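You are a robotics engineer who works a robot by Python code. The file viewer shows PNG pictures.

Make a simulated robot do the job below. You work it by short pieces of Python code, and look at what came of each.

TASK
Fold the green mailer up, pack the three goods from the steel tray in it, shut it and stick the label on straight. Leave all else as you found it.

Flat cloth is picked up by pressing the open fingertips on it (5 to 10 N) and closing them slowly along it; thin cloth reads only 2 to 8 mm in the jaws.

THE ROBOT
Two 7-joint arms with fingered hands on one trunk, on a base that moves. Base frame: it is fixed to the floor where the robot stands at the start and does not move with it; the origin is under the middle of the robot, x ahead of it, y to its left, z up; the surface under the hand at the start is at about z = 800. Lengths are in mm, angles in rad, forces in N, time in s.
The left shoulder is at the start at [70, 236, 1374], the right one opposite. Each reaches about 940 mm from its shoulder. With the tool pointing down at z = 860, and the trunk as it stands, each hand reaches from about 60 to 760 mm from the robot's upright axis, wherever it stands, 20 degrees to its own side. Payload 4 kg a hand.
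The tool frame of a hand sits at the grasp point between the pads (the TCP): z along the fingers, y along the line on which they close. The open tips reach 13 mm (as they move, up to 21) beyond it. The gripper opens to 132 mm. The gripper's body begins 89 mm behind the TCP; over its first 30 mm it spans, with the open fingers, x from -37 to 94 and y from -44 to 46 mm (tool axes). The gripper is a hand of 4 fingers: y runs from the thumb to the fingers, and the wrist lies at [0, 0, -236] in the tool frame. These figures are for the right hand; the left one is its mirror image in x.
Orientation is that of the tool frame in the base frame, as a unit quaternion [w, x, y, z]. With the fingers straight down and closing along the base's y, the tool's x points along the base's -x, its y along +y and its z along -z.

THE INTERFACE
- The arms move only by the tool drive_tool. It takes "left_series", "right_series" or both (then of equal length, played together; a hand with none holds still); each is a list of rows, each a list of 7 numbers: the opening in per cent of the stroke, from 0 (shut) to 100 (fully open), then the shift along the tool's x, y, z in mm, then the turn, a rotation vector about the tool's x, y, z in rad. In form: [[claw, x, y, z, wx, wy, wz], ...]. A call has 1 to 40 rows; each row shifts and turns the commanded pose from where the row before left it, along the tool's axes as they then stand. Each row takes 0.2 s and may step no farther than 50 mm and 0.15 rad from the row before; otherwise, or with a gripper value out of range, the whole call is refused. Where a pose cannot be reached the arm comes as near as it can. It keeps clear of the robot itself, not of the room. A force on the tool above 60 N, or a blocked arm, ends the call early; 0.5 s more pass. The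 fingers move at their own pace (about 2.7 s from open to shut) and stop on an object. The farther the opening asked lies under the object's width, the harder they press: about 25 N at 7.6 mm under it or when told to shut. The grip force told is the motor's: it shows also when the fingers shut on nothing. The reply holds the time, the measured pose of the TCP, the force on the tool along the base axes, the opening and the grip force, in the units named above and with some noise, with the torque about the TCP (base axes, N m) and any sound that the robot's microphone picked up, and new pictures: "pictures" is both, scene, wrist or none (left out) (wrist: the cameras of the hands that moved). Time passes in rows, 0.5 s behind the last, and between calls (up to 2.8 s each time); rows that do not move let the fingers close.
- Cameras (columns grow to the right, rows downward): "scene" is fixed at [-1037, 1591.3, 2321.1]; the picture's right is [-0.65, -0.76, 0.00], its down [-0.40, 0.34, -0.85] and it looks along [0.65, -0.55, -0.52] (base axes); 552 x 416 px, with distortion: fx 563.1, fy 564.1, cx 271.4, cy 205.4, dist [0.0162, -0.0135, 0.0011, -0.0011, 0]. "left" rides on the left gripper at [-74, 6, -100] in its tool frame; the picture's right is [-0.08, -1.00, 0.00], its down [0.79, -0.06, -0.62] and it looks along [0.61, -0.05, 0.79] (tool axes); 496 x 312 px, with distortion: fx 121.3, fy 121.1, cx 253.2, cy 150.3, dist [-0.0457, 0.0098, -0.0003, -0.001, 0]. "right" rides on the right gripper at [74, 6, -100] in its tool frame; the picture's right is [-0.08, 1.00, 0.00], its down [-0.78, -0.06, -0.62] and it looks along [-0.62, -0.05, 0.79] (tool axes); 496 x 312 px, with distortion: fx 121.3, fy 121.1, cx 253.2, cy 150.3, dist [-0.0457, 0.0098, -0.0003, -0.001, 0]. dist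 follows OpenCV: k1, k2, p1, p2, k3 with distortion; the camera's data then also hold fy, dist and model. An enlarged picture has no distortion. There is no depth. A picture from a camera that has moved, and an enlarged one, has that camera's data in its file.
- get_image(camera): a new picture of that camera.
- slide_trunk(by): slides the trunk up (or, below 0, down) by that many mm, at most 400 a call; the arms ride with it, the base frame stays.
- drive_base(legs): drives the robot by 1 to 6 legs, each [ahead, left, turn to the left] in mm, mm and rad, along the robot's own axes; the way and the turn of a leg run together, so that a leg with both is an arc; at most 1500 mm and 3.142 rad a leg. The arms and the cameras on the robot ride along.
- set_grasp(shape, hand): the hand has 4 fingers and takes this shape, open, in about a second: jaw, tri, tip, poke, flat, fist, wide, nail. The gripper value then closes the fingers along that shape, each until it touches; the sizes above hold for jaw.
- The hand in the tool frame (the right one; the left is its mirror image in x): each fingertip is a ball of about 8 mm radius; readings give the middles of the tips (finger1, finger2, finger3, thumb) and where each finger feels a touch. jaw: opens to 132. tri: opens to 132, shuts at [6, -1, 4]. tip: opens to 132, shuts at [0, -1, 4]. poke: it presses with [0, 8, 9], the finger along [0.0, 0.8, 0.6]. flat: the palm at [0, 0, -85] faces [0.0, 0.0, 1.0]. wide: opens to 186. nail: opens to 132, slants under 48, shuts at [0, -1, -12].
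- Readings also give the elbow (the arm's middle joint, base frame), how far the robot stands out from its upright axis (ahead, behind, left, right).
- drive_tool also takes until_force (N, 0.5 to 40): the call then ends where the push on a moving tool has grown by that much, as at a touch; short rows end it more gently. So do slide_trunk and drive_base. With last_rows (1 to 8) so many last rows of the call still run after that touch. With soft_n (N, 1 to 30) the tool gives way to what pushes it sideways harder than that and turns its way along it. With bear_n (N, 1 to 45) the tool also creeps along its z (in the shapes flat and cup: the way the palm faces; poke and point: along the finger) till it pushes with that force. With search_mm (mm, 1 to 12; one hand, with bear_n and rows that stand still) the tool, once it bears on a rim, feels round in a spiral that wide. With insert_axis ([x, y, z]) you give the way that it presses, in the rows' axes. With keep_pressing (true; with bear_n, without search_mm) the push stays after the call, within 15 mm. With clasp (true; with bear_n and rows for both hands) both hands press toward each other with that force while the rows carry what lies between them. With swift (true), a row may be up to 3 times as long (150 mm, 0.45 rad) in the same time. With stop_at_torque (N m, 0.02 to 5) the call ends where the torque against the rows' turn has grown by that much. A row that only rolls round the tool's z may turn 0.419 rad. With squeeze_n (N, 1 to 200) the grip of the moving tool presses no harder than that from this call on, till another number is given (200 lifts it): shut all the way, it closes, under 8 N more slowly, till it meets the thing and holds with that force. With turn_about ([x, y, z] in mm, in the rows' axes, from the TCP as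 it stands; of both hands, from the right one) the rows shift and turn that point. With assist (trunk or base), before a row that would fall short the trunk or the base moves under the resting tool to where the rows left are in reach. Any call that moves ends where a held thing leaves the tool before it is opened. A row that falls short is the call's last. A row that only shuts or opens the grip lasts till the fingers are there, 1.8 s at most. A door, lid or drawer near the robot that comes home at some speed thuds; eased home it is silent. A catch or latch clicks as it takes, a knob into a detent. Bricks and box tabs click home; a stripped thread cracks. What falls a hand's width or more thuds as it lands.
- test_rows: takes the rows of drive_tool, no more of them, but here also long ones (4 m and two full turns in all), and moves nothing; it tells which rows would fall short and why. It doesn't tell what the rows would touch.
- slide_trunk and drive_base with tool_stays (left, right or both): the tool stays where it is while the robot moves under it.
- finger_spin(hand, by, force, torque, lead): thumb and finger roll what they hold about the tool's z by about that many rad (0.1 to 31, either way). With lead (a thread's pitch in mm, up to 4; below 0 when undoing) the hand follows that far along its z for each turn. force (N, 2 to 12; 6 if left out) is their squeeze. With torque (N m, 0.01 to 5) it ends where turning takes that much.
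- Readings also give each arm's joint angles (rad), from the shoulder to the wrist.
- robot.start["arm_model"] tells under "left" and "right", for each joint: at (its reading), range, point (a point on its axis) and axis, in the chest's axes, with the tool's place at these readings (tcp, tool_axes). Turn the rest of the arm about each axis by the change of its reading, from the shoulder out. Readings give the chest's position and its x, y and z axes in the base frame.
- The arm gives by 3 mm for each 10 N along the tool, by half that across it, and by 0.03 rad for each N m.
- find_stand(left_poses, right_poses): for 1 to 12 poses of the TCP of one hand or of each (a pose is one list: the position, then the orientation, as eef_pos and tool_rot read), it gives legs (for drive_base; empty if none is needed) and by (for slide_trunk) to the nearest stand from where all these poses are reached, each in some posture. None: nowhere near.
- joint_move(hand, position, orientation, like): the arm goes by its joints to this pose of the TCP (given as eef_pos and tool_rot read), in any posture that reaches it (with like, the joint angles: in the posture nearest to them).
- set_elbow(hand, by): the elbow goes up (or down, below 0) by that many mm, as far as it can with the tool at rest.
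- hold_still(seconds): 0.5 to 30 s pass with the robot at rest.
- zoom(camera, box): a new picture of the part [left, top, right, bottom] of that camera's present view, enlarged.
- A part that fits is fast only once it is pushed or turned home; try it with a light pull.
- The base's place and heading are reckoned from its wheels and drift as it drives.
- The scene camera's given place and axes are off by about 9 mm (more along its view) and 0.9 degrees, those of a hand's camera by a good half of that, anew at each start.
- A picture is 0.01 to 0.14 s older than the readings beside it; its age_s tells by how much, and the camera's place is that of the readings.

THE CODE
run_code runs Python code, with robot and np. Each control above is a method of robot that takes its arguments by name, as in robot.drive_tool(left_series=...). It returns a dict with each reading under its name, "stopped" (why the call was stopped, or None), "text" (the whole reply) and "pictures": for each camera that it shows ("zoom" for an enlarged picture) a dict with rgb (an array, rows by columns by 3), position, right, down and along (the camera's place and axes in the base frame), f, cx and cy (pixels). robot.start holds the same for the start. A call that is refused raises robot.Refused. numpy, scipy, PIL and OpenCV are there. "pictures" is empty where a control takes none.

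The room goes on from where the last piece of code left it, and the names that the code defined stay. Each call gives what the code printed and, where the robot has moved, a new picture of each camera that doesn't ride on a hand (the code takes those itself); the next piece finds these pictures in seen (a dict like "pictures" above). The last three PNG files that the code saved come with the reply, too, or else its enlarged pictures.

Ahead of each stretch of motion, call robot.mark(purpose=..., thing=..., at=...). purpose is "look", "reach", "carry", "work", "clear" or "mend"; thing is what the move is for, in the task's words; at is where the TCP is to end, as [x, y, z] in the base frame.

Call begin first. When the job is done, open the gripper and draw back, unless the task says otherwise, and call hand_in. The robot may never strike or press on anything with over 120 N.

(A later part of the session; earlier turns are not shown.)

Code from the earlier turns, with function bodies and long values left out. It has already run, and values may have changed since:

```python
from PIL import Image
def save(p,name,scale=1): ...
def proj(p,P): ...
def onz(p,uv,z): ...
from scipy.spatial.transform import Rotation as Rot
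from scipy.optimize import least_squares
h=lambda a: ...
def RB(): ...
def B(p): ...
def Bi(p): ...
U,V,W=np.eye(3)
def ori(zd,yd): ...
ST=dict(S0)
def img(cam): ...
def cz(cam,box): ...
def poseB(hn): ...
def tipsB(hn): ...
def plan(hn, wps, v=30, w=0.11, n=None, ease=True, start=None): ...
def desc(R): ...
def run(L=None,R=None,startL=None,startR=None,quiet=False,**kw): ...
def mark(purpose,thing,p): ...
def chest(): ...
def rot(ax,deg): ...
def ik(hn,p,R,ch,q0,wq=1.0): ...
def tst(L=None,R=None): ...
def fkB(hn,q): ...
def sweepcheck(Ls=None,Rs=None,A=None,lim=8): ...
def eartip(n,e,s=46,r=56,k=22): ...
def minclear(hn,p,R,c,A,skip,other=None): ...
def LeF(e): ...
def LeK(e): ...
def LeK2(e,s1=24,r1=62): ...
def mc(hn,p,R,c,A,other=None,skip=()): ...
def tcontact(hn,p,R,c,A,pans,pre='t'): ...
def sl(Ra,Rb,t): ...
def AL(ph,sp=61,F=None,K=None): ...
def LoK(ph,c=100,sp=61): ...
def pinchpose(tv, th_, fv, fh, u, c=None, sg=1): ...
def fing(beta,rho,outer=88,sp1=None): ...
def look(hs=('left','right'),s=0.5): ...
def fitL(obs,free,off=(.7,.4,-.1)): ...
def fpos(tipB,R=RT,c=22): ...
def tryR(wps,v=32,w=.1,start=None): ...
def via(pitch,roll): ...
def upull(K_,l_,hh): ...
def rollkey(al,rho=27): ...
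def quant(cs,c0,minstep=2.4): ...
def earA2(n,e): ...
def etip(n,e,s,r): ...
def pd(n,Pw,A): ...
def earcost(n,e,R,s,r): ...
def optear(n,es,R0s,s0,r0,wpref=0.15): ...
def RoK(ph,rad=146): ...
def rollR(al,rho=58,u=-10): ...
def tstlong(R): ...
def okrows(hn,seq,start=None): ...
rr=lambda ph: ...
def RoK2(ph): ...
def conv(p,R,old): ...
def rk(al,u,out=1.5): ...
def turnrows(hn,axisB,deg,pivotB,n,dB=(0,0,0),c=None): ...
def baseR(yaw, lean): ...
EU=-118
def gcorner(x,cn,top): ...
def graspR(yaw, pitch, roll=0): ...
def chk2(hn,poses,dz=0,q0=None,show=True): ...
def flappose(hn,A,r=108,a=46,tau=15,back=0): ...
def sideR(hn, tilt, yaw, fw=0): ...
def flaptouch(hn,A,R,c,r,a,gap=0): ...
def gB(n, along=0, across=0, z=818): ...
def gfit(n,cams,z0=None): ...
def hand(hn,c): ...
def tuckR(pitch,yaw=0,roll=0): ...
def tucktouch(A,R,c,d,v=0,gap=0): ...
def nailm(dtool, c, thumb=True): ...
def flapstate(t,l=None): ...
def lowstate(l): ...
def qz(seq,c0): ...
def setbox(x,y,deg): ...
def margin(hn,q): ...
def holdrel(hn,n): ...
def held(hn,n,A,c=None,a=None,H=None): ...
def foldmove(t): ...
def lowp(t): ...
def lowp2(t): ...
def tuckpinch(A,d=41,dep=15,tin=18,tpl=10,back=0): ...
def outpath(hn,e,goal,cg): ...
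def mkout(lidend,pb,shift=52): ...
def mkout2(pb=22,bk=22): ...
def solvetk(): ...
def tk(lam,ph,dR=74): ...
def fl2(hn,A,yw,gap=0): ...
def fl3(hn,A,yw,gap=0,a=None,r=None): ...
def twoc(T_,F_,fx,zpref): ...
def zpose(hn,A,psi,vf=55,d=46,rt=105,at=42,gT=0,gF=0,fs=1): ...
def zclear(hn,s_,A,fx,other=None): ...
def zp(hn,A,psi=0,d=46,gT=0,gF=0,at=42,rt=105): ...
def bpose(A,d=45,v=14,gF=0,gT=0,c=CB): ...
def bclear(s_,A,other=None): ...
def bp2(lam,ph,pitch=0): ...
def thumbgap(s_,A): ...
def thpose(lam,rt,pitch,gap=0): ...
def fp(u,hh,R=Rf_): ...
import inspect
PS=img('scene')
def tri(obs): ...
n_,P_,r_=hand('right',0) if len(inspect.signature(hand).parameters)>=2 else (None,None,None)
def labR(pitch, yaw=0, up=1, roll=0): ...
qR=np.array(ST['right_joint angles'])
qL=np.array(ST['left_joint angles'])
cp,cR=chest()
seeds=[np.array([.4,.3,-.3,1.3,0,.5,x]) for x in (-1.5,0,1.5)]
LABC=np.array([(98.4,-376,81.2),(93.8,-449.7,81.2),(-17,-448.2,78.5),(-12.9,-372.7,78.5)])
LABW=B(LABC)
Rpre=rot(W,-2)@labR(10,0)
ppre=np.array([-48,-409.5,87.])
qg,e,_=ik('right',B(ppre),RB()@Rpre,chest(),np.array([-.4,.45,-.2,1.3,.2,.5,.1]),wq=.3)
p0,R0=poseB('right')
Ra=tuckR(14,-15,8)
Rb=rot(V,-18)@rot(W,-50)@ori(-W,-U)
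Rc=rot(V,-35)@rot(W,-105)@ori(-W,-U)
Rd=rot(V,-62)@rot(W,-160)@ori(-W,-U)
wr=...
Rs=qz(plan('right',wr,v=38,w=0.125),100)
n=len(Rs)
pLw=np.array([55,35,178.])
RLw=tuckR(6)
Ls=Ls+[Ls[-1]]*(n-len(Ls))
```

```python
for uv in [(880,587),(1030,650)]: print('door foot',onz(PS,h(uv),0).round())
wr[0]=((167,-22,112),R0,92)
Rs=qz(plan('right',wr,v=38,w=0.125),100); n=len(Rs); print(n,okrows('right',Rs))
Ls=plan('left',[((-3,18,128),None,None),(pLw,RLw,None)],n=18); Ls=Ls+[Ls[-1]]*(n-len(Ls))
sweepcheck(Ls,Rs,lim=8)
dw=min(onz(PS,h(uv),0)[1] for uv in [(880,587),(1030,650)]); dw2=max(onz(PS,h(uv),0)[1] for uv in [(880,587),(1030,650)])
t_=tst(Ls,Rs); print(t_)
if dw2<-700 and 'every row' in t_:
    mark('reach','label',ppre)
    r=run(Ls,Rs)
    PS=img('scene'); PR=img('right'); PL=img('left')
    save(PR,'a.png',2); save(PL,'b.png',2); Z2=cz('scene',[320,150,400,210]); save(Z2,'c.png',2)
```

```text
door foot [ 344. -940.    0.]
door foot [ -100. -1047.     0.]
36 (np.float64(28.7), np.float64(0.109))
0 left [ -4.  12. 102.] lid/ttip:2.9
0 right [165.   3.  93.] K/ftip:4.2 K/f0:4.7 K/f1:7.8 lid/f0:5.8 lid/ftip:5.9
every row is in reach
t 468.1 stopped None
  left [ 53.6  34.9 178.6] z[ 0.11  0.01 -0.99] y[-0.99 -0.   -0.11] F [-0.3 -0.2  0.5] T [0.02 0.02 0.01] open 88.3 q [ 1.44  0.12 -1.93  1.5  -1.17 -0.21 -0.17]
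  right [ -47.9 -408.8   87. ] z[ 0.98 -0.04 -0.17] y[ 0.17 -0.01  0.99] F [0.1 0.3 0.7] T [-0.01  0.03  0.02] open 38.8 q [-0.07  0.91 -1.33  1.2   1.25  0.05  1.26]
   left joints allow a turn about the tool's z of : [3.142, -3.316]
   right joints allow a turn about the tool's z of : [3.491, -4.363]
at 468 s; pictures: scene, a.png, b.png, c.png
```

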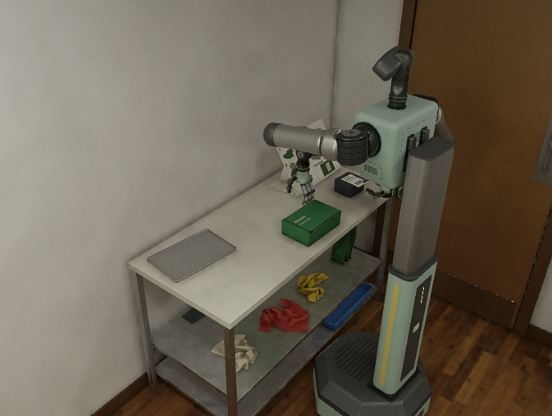

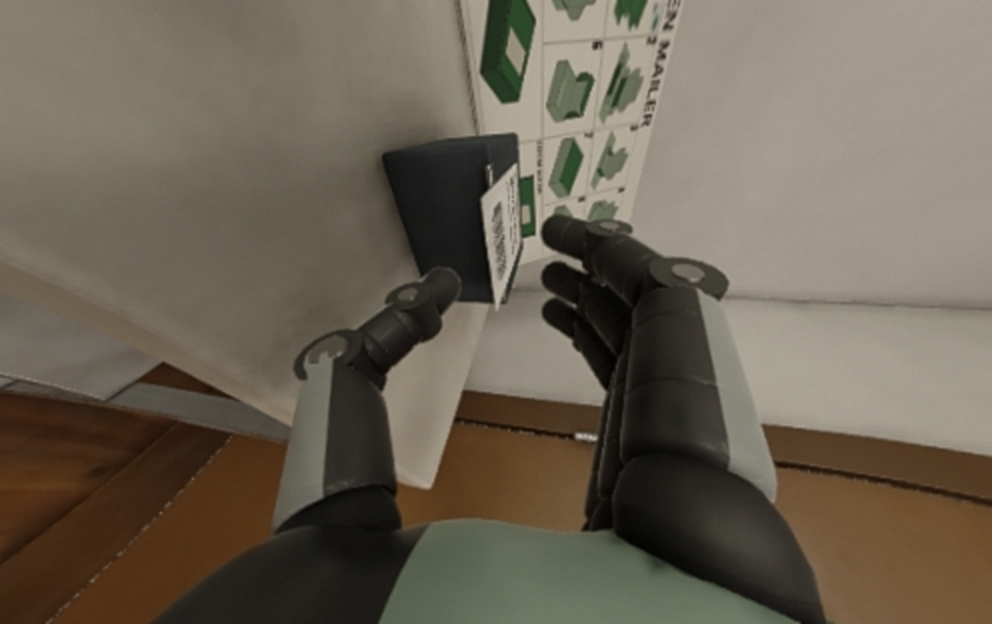

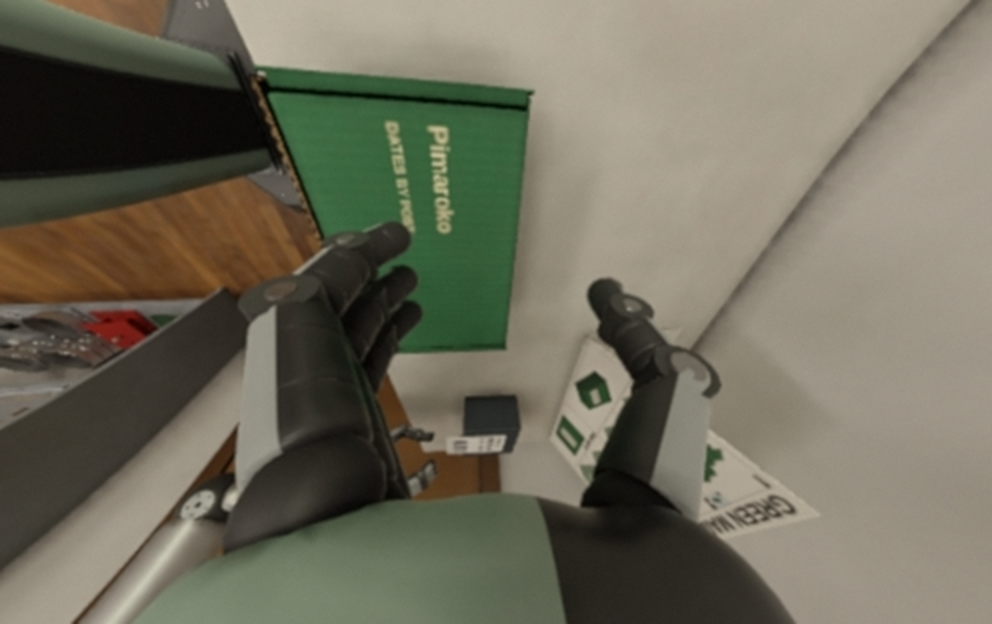

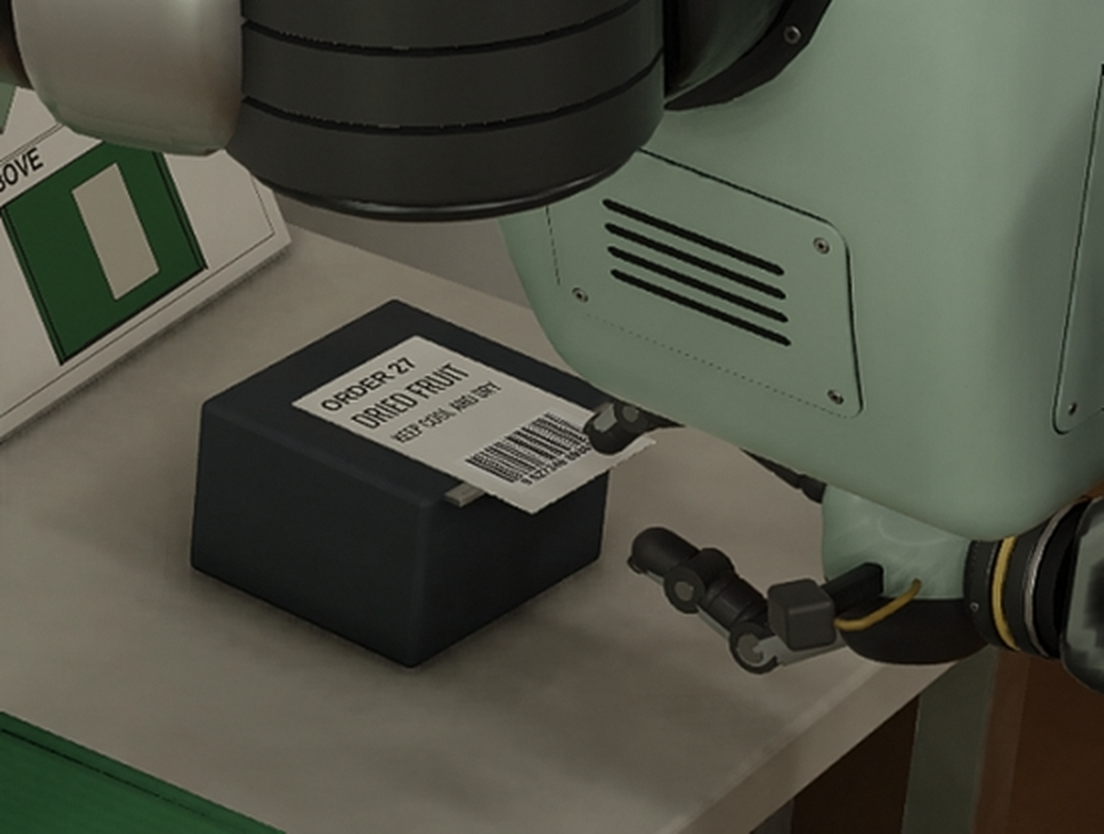

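```python
ZR=cz('right',[195,70,335,160]); save(ZR,'a.png',2)
for P in LABW: print(((proj(ZR,P)[0]+.5)*2-.5).round(),((proj(Z2,P)[0]+.5)*2-.5).round())
Zk=cz('right',[225,0,345,76]); im=np.rot90(np.asarray(Zk['rgb']).astype(np.uint8)); Image.fromarray(im).resize((im.shape[1]*2,im.shape[0]*2),Image.LANCZOS).save('b.png')
Zc=cz('scene',[300,140,360,185]); save(Zc,'c.png',2)
```

```text
[465.  61.] [293. 402.]
[474. 337.] [415. 336.]
[398. 568.] [656. 440.]
[355. 182.] [533. 511.]
at 468 s; pictures: a.png, b.png, c.png
```

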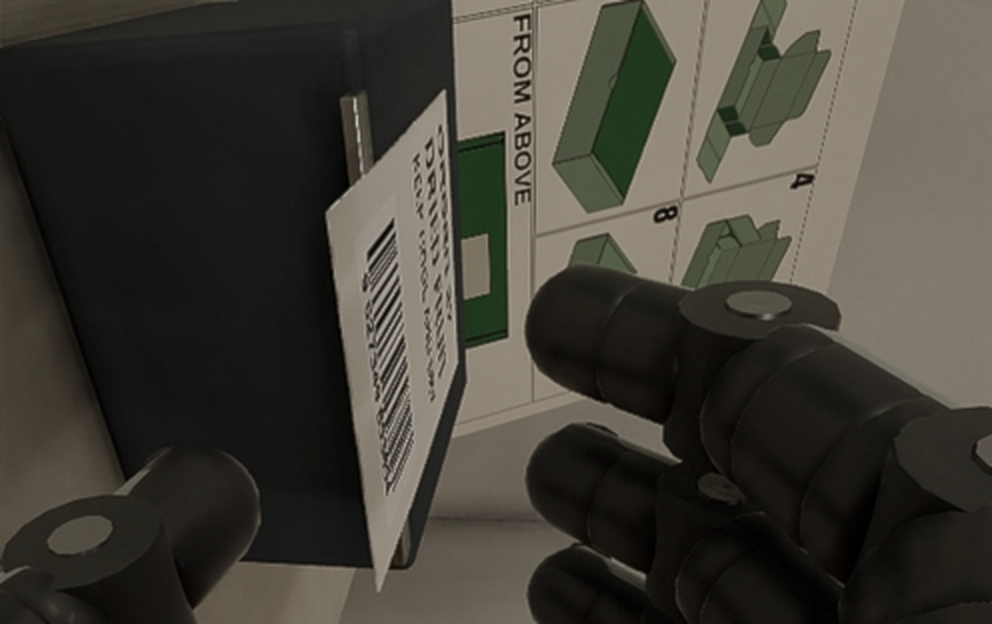

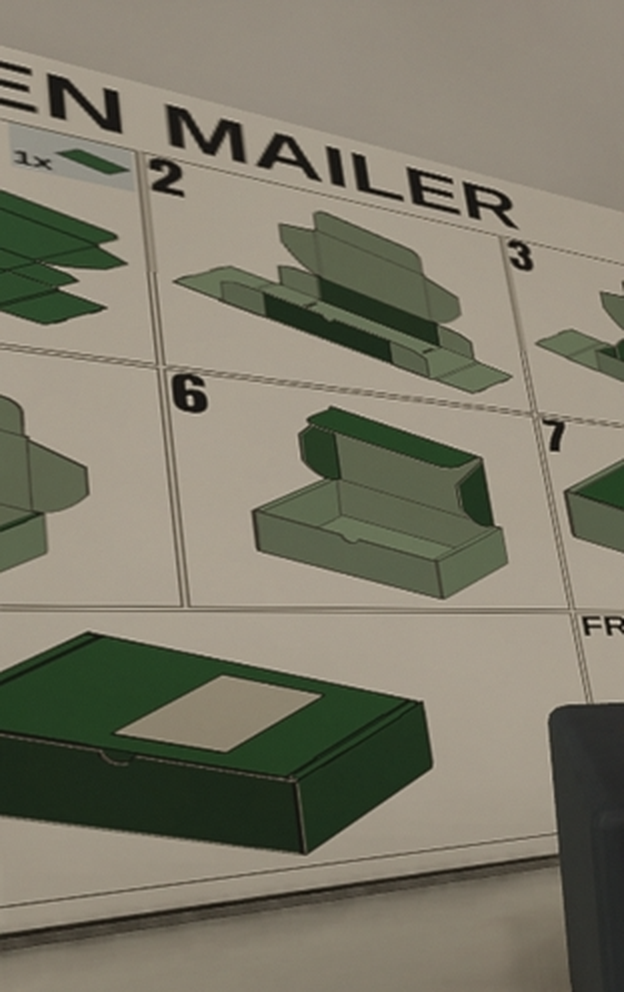

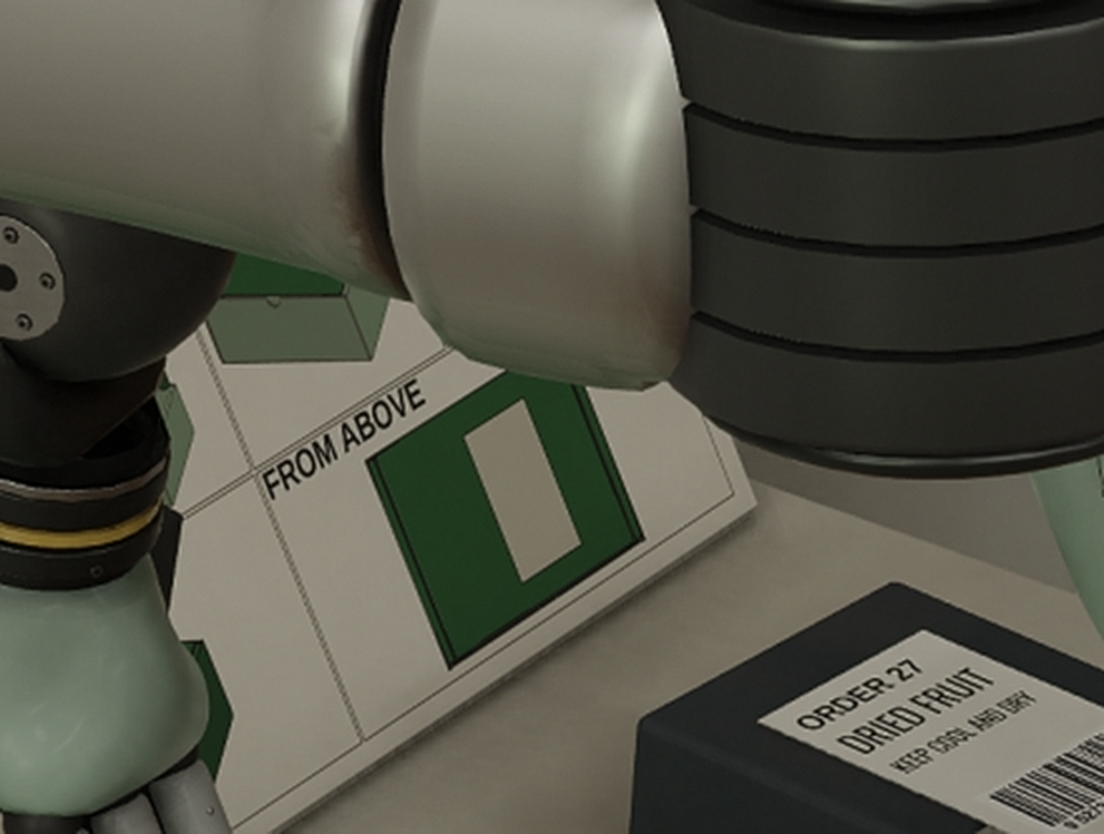

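```python
obsR=[(444,90),(458,360),(378,593),(326,213)]
c0=LABC.mean(0)
def f(x):
    Q=Rot.from_rotvec(x[3:]/100).as_matrix(); P=B((LABC-c0)@Q.T+c0+x[:3])
    sc=((P-ZR['position'])@ZR['along'])/ZR['f']
    return np.r_[((proj(ZR,P)-np.array([h(a) for a in obsR]))*sc[:,None]).ravel(),.05*x[:3],.3*x[3:]]
s=least_squares(f,np.zeros(6)); print(s.x,s.fun[:8])
Q=Rot.from_rotvec(s.x[3:]/100).as_matrix(); LABH=(LABC-c0)@Q.T+c0+s.x[:3]; print(LABH)
# the fingertips as a check of the camera's mount
for P in tipsB('right'): print(P,((proj(ZR,B(P))[0]+.5)*2-.5).round(),((proj(Z2,B(P))[0]+.5)*2-.5).round())
for uv in [(352,95),(402,560),(345,98)]: print(Bi(onz(ZR,h(uv),800.9+LABH[0,2]-1)))
print(ST['right_fingertips'])
```

```text
[-3.43 -4.67 -4.66 -0.76  0.8  -1.77] [ 0.13 -0.03 -0.06 -0.11 -0.04  0.02 -0.02  0.12]
[[  95.6  -381.69   75.81]
 [  89.7  -455.3    76.41]
 [ -21.08 -451.85   74.58]
 [ -15.64 -376.44   73.97]]
[ -37.19 -386.88  114.06] [584. 339.] [618. 435.]
[ -37.6  -409.38  113.83] [575. 479.] [653. 413.]
[ -37.78 -431.99  113.75] [569. 589.] [688. 392.]
[ -49.41 -408.08   57.73] [200. 505.] [664. 557.]
[   5.42 -364.46   74.81]
[   0.46 -461.26   74.81]
[   0.86 -363.95   74.81]
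[[22.4, 28.3, 5.0], [-0.1, 28.2, 5.5], [-22.7, 28.3, 6.2], [0.6, -29.1, 3.5]]
at 468 s; pictures: none, as the robot has not moved
```

```python
Rg=rot(W,-3)@labR(5,0); pg=np.array([-12.4,-414.3,75.7])
Rs=qz(plan('right',[((-32,-413,79),rot(W,-3)@labR(6.5,0),22),(pg,Rg,15)],v=10,w=0.05),30)
Rs+= [(pg,Rg,15)]
print(len(Rs),[round(a[2]) for a in Rs],tst(None,Rs)); sweepcheck(None,Rs,lim=14)
mark('reach','label',pg)
r=run(None,Rs,until_force=4)
ZR=cz('right',[195,70,335,160]); save(ZR,'a.png',2)
Z2=cz('scene',[330,160,390,205]); save(Z2,'b.png',2)
print(tipsB('right'))
```

```text
7 [30, 26, 22, 18, 18, 15, 15] every row is in reach
t 470.4 stopped None
  left [ 53.4  35.4 178.8] z[ 0.11  0.01 -0.99] y[-0.99 -0.   -0.11] F [-0.4 -0.7 -0.1] T [ 0.    0.   -0.06] open 88.3 q [ 1.44  0.12 -1.93  1.5  -1.17 -0.21 -0.16]
  right [ -12.9 -414.4   75.1] z[ 0.99 -0.05 -0.09] y[0.09 0.   1.  ] F [-0.2  0.  -0.9] T [ 0.01 -0.02  0.02] open 20.4 q [-0.01  0.75 -1.26  0.93  1.25  0.14  1.35]
   right joints allow a turn about the tool's z of : [3.84, -4.538]
[[  -5.76 -391.96   91.95]
 [  -6.47 -414.95   93.09]
 [  -7.04 -437.54   93.42]
 [ -11.67 -414.48   55.51]]
at 470 s; pictures: scene, a.png, b.png
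```

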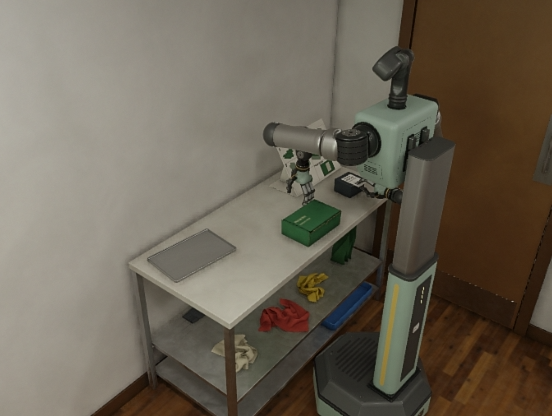

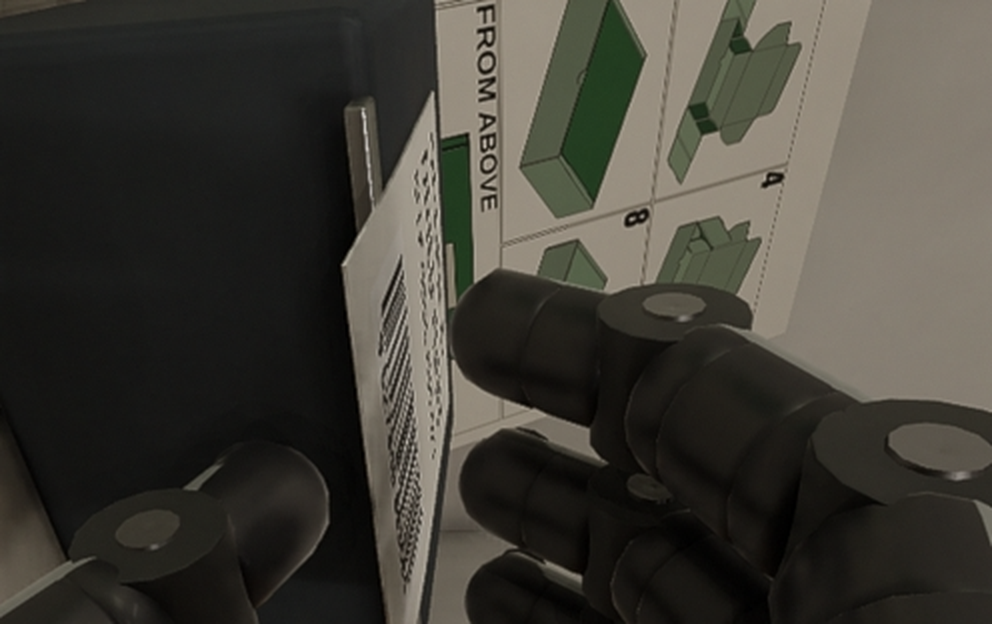

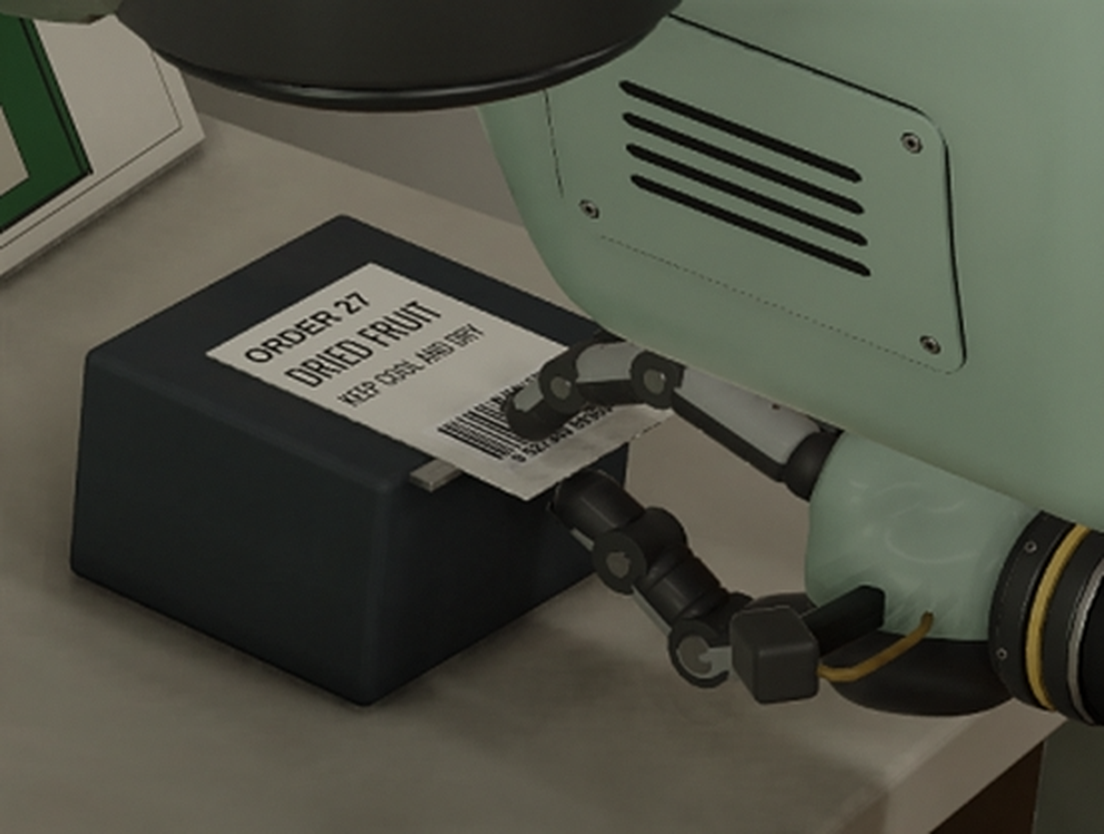

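```python
for P in LABH: print(((proj(ZR,B(P))[0]+.5)*2-.5).round())
pg2=pg+np.array([1.8,0,0])
Rs=[(pg2,Rg,15),(pg2,Rg,0),(pg2,Rg,0)]
mark('reach','label',pg2)
r=run(None,Rs,squeeze_n=12)
print(tipsB('right'),ST['right_grip_force'],r.get('right_touch'))
ZR=cz('right',[195,70,335,160]); save(ZR,'a.png',2)
Z2=cz('scene',[330,160,390,205]); save(Z2,'b.png',2)
```

```text
[430.  83.]
[447. 392.]
[396. 707.]
[337. 253.]
t 472.4 stopped None
  left [ 53.8  35.1 177.8] z[ 0.11  0.01 -0.99] y[-0.99 -0.   -0.11] F [ 0.6 -0.3  0.2] T [0.01 0.01 0.03] open 88.3 q [ 1.44  0.12 -1.93  1.5  -1.17 -0.21 -0.16]
  right [  -9.  -411.4   76.7] z[ 1.   -0.05 -0.08] y[ 0.08 -0.    1.  ] F [ 0.7 -0.4  1.3] T [ 0.01 -0.04 -0.03] open 0.0 q [-0.01  0.75 -1.26  0.93  1.25  0.15  1.35]
   left_mean force : [0.29, 0.31, 0.22]
   right_mean force : [-0.5, 0.11, 0.77]
   right_touch : [[23.0, -0.7, 6.3], [0.1, -1.4, 6.4], [-22.8, -1.1, 6.0], [-0.2, -2.1, 1.6]]
   right joints allow a turn about the tool's z of : [3.84, -4.538]
[[  -2.15 -388.8    81.53]
 [  -3.72 -411.45   81.27]
 [  -4.16 -434.56   81.61]
 [  -6.48 -411.22   67.55]] 12.1 [[23.0, -0.7, 6.3], [0.1, -1.4, 6.4], [-22.8, -1.1, 6.0], [-0.2, -2.1, 1.6]]
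at 472 s; pictures: scene, a.png, b.png
```

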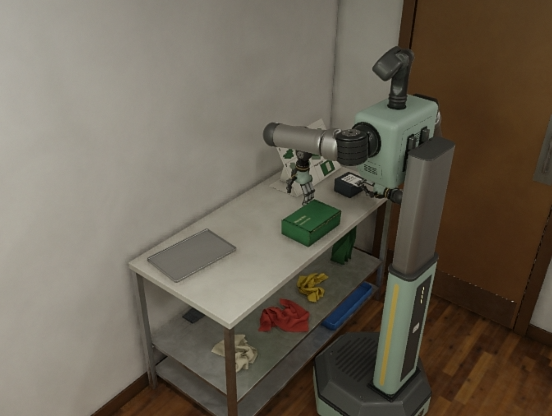

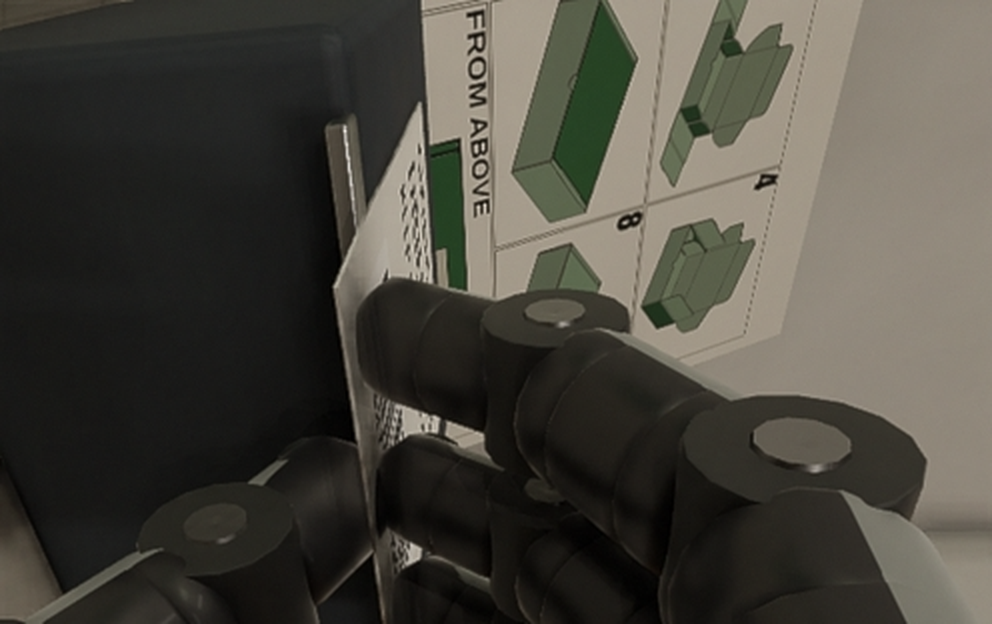

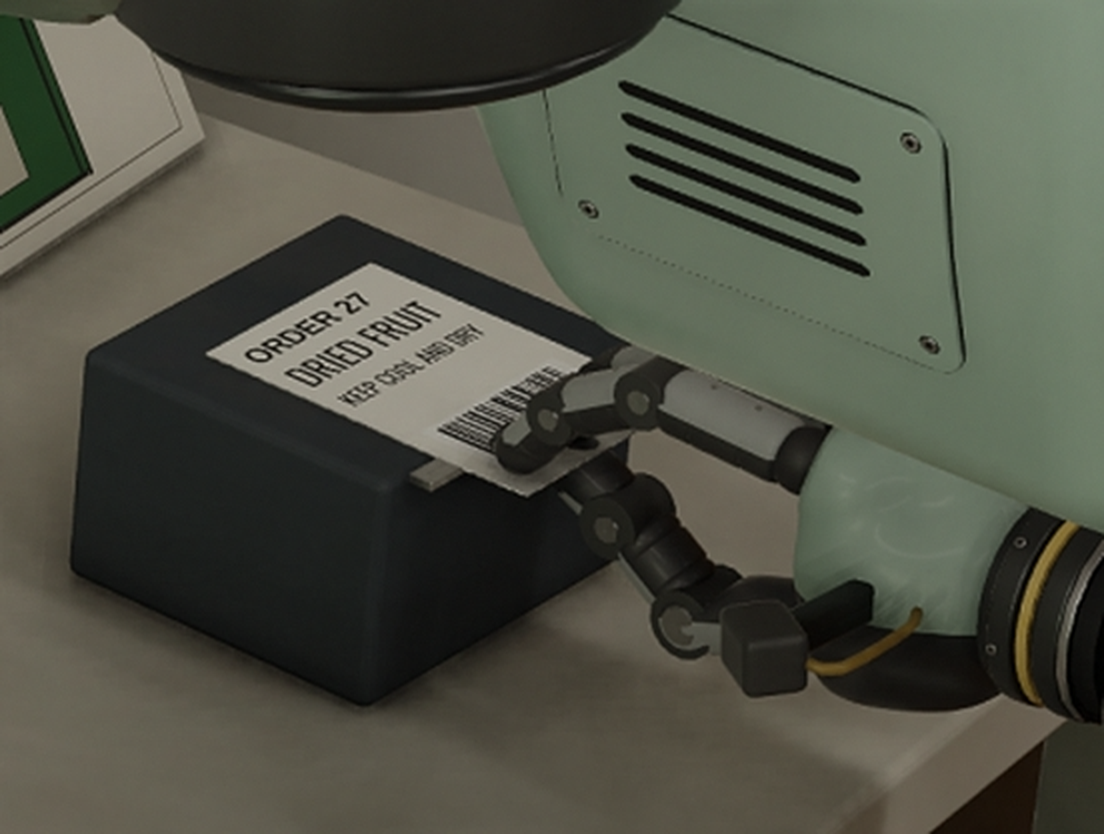

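```python
p0,R0=poseB('right'); GRIP0=(p0.copy(),R0.copy())
p1=p0+np.array([-4,0,42]); R1=rot(W,-3)@labR(14,0)
Rs=plan('right',[(p0+np.array([0,0,20]),rot(W,-3)@labR(11,0),0),(p1,R1,0)],v=7,w=0.05)
print(len(Rs),tst(None,Rs))
mark('carry','label',p1)
r=run(None,Rs,until_force=5)
print(tipsB('right'),ST['right_grip_force'],r.get('right_touch'))
PR=img('right'); ZR=cz('right',[175,60,335,162]); save(ZR,'a.png',2)
Z2=cz('scene',[330,155,390,200]); save(Z2,'b.png',2)
ZL=cz('left',[185,185,285,248]); save(ZL,'c.png',2)
```

```text
8 every row is in reach
t 474.8 stopped None
  left [ 53.6  34.9 177.9] z[ 0.11  0.01 -0.99] y[-0.99 -0.   -0.11] F [ 0.6 -0.2  0.7] T [ 0.01 -0.01  0.01] open 88.3 q [ 1.44  0.12 -1.93  1.5  -1.17 -0.21 -0.16]
  right [ -13.8 -414.5  120.5] z[ 0.97 -0.06 -0.24] y[ 0.24 -0.02  0.97] F [-0.5 -0.7 -0.4] T [ 0.02 -0.02 -0.02] open 0.0 q [-0.02  1.06 -1.31  1.44  1.11 -0.07  1.19]
   right_touch : [None, [0.6, 1.4, 5.5], [-16.8, -2.1, 3.3], [-0.6, -0.4, 3.9]]
   right joints allow a turn about the tool's z of : [1.92, -4.363]
[[ -10.48 -391.09  117.8 ]
 [  -6.46 -414.58  124.85]
 [ -10.67 -437.66  120.75]
 [ -13.08 -414.87  114.53]] 11.5 [None, [0.6, 1.4, 5.5], [-16.8, -2.1, 3.3], [-0.6, -0.4, 3.9]]
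at 475 s; pictures: scene, a.png, b.png, c.png
```

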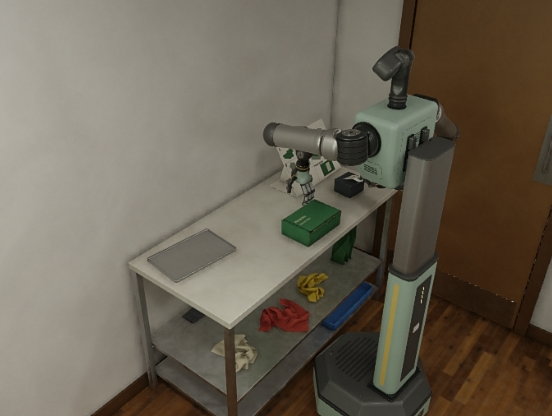

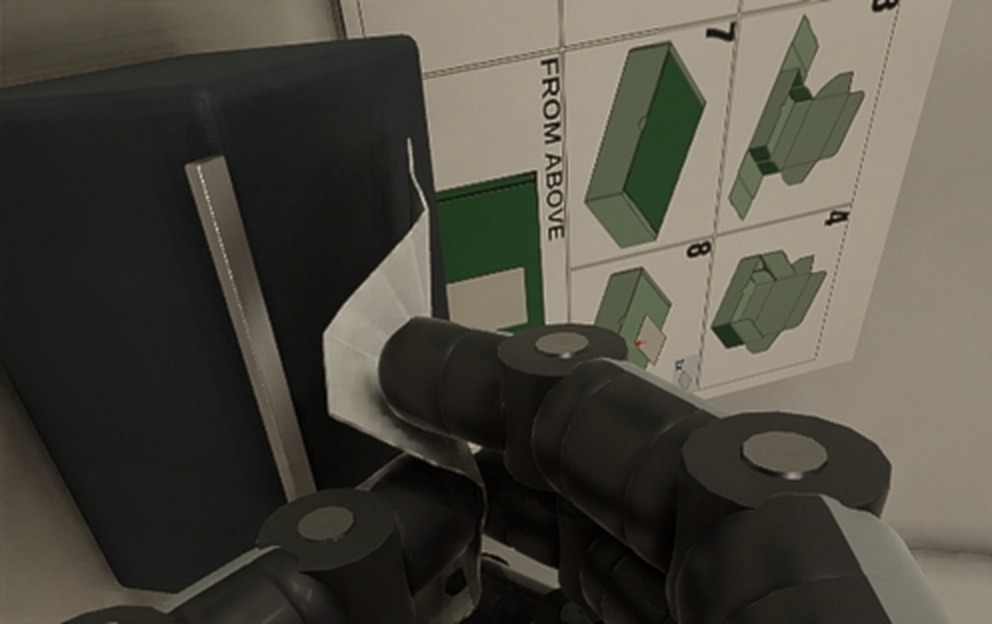

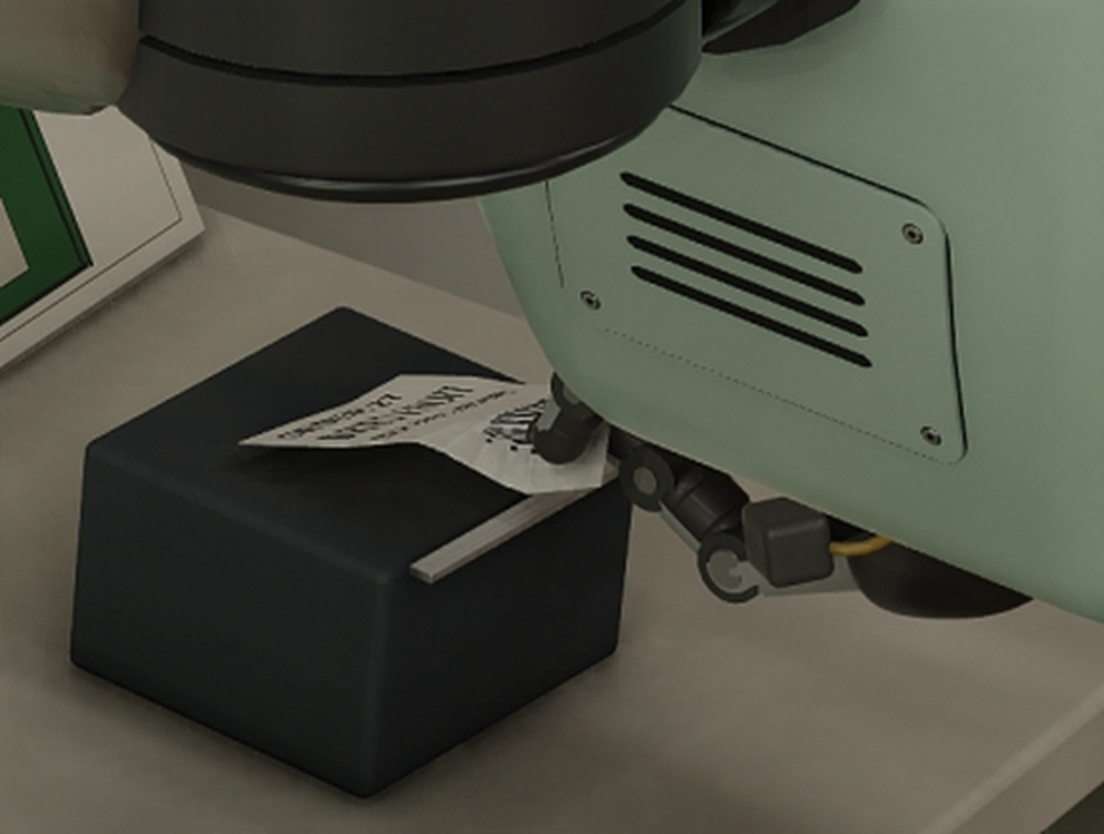

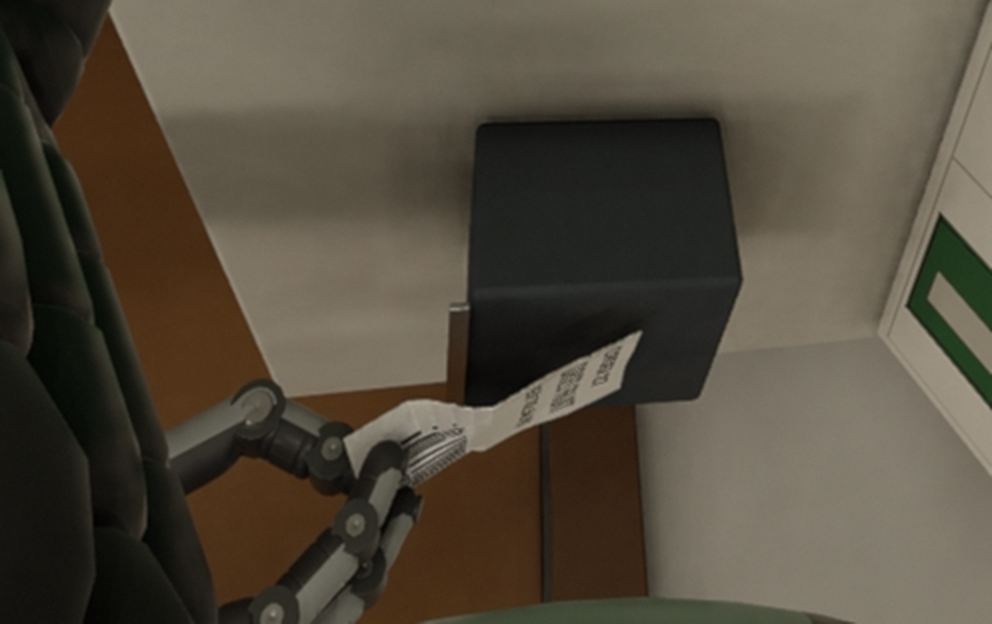

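```python
Z2b=cz('scene',[336,168,372,195]); save(Z2b,'a.png',2)
ZLb=cz('left',[210,205,260,237]); save(ZLb,'b.png',2)
for nm,o in [('farL',[(Z2,(238,442)),(ZL,(642,331)),(ZR,(410,138))]),('farL',[(Z2,(238,442)),(ZL,(642,331))]),('farR',[(Z2,(402,376)),(ZL,(620,391))]),('kinkL',[(Z2,(415,442)),(ZL,(492,407)),(ZR,(428,210))]),('nearL',[(Z2,(603,490)),(ZL,(343,437)),(ZR,(329,414))]),('L2',[(Z2,(533,494)),(ZL,(409,402)),(ZR,(324,333))])]:
    P,e=tri(o); print(nm,Bi(P).round(1),e)
for nm,o in [('holder FL top',[(Z2,(385,578)),(ZL,(470,290))]),('holder BL top',[(Z2,(88,446)),(ZL,(741,277))]),('BR',[(Z2,(343,307)),(ZL,(700,399))]),('foot FL',[(Z2,(368,798)),(ZL,(478,124))]),('foot BL',[(Z2,(72,662)),(ZL,(719,119))])]:
    P,e=tri(o); print(nm,Bi(P).round(1),e)
```

```text
farL [  89.1 -380.3   83.7] [1.5, 2.6, 2.0]
farL [  87.7 -375.3   87.2] [1.3, 1.3]
farR [  83.2 -450.    80.6] [2.3, 2.3]
kinkL [  30.2 -379.8  106.5] [1.8, 2.5, 1.6]
nearL [ -25.5 -389.1  108.8] [1.7, 2.7, 1.8]
L2 [  -2.6 -389.1   98.5] [1.1, 3.1, 2.2]
holder FL top [  21.2 -353.6   77.1] [0.5, 0.5]
holder BL top [ 127.5 -359.5   76.8] [0.8, 0.8]
BR [ 122.  -476.2   78. ] [1.9, 1.9]
foot FL [  22.2 -357.5    4.8] [1.8, 1.8]
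foot BL [ 128.7 -361.8    5.7] [2.1, 2.1]
at 475 s; pictures: a.png, b.png
```

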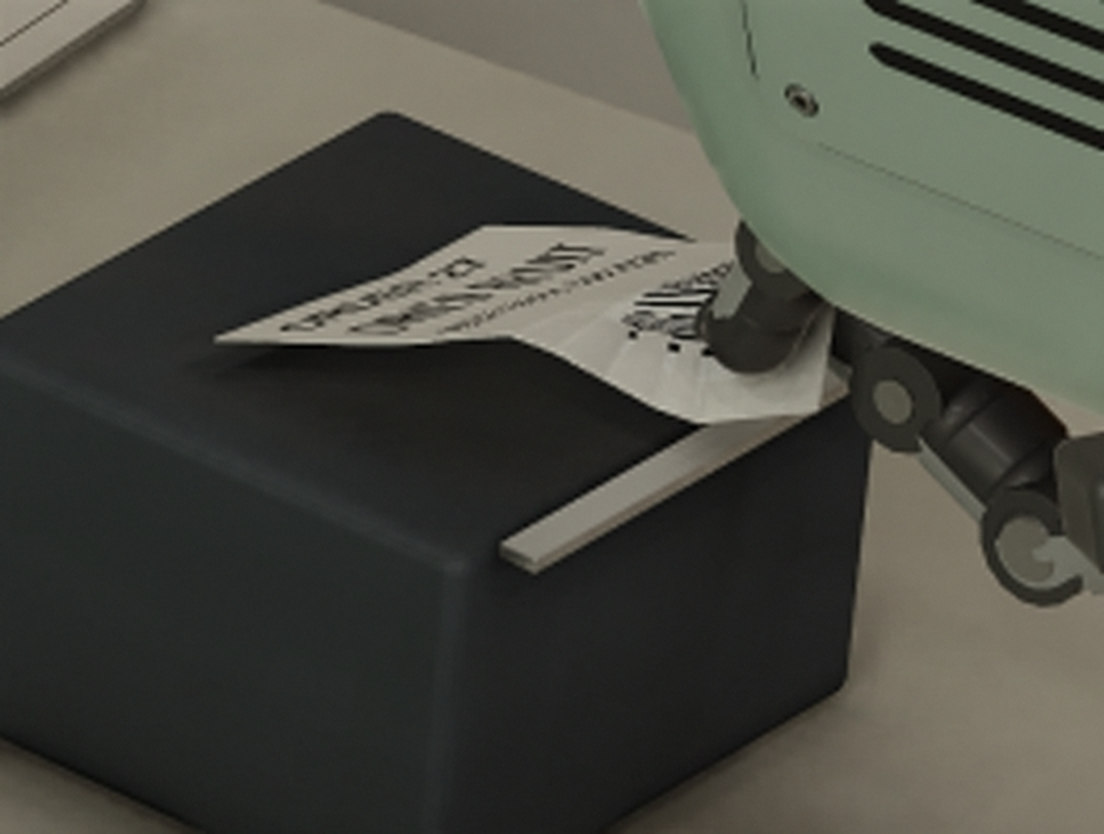

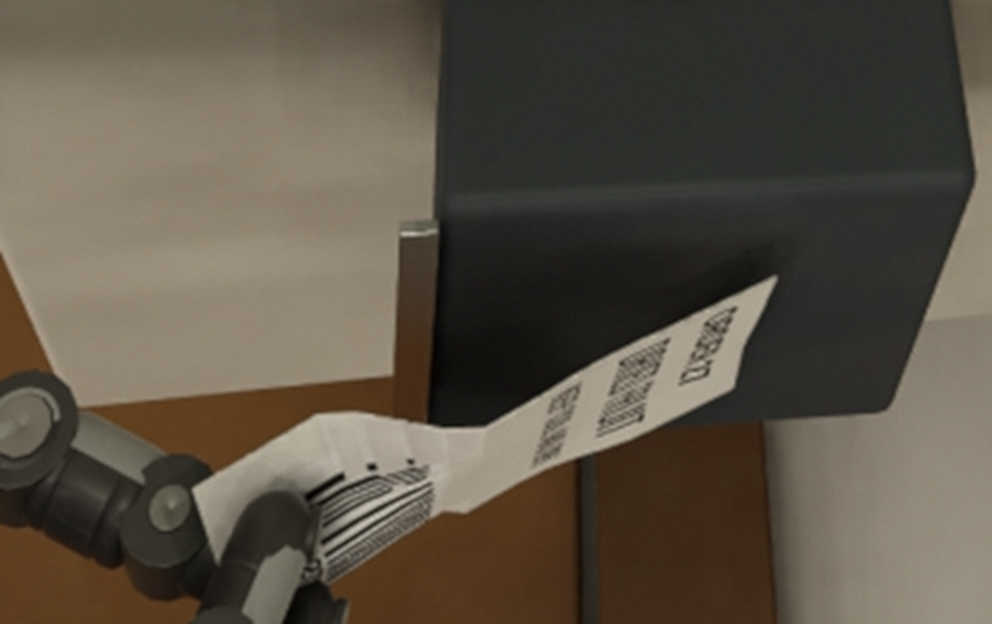

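```python
p0,R0=poseB('right')
p1=np.array([-32,-385,178.]); R1=rot(W,-2)@labR(6,0)
Rs=plan('right',[(p0+np.array([-4,2,28]),rot(W,-3)@labR(11,0),0),(p1,R1,0)],v=10,w=0.05)
print(len(Rs),tst(None,Rs))
mark('carry','label',p1)
r=run(None,Rs,until_force=5)
print(tipsB('right'),ST['right_grip_force'],r.get('right_touch'))
PR=img('right'); ZR=cz('right',[175,60,335,162]); save(ZR,'a.png',2)
Z2=cz('scene',[325,152,385,197]); save(Z2,'b.png',2)
ZL=cz('left',[185,190,285,253]); save(ZL,'c.png',2)
```

```text
10 every row is in reach
t 478.3 stopped None
  left [ 53.7  35.  177.9] z[ 0.11  0.01 -0.99] y[-0.99 -0.   -0.11] F [-0.6  0.3 -0.2] T [-0.   -0.02  0.03] open 88.3 q [ 1.44  0.12 -1.93  1.5  -1.17 -0.21 -0.17]
  right [ -32.1 -384.   176.8] z[ 0.99 -0.04 -0.11] y[ 0.11 -0.    0.99] F [ 0.5  0.3 -0.4] T [-0.02  0.    0.03] open 0.0 q [-0.09  1.08 -1.3   1.59  1.29 -0.03  1.06]
   right_touch : [None, [0.9, 1.4, 4.1], [-17.0, -2.0, 4.1], [-1.0, -0.6, 3.8]]
   right joints allow a turn about the tool's z of : [1.92, -4.014]
[[ -28.86 -360.46  174.3 ]
 [ -25.33 -383.8   182.08]
 [ -27.87 -407.02  177.06]
 [ -30.52 -384.31  170.99]] 11.9 [None, [0.9, 1.4, 4.1], [-17.0, -2.0, 4.1], [-1.0, -0.6, 3.8]]
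at 478 s; pictures: scene, a.png, b.png, c.png
```

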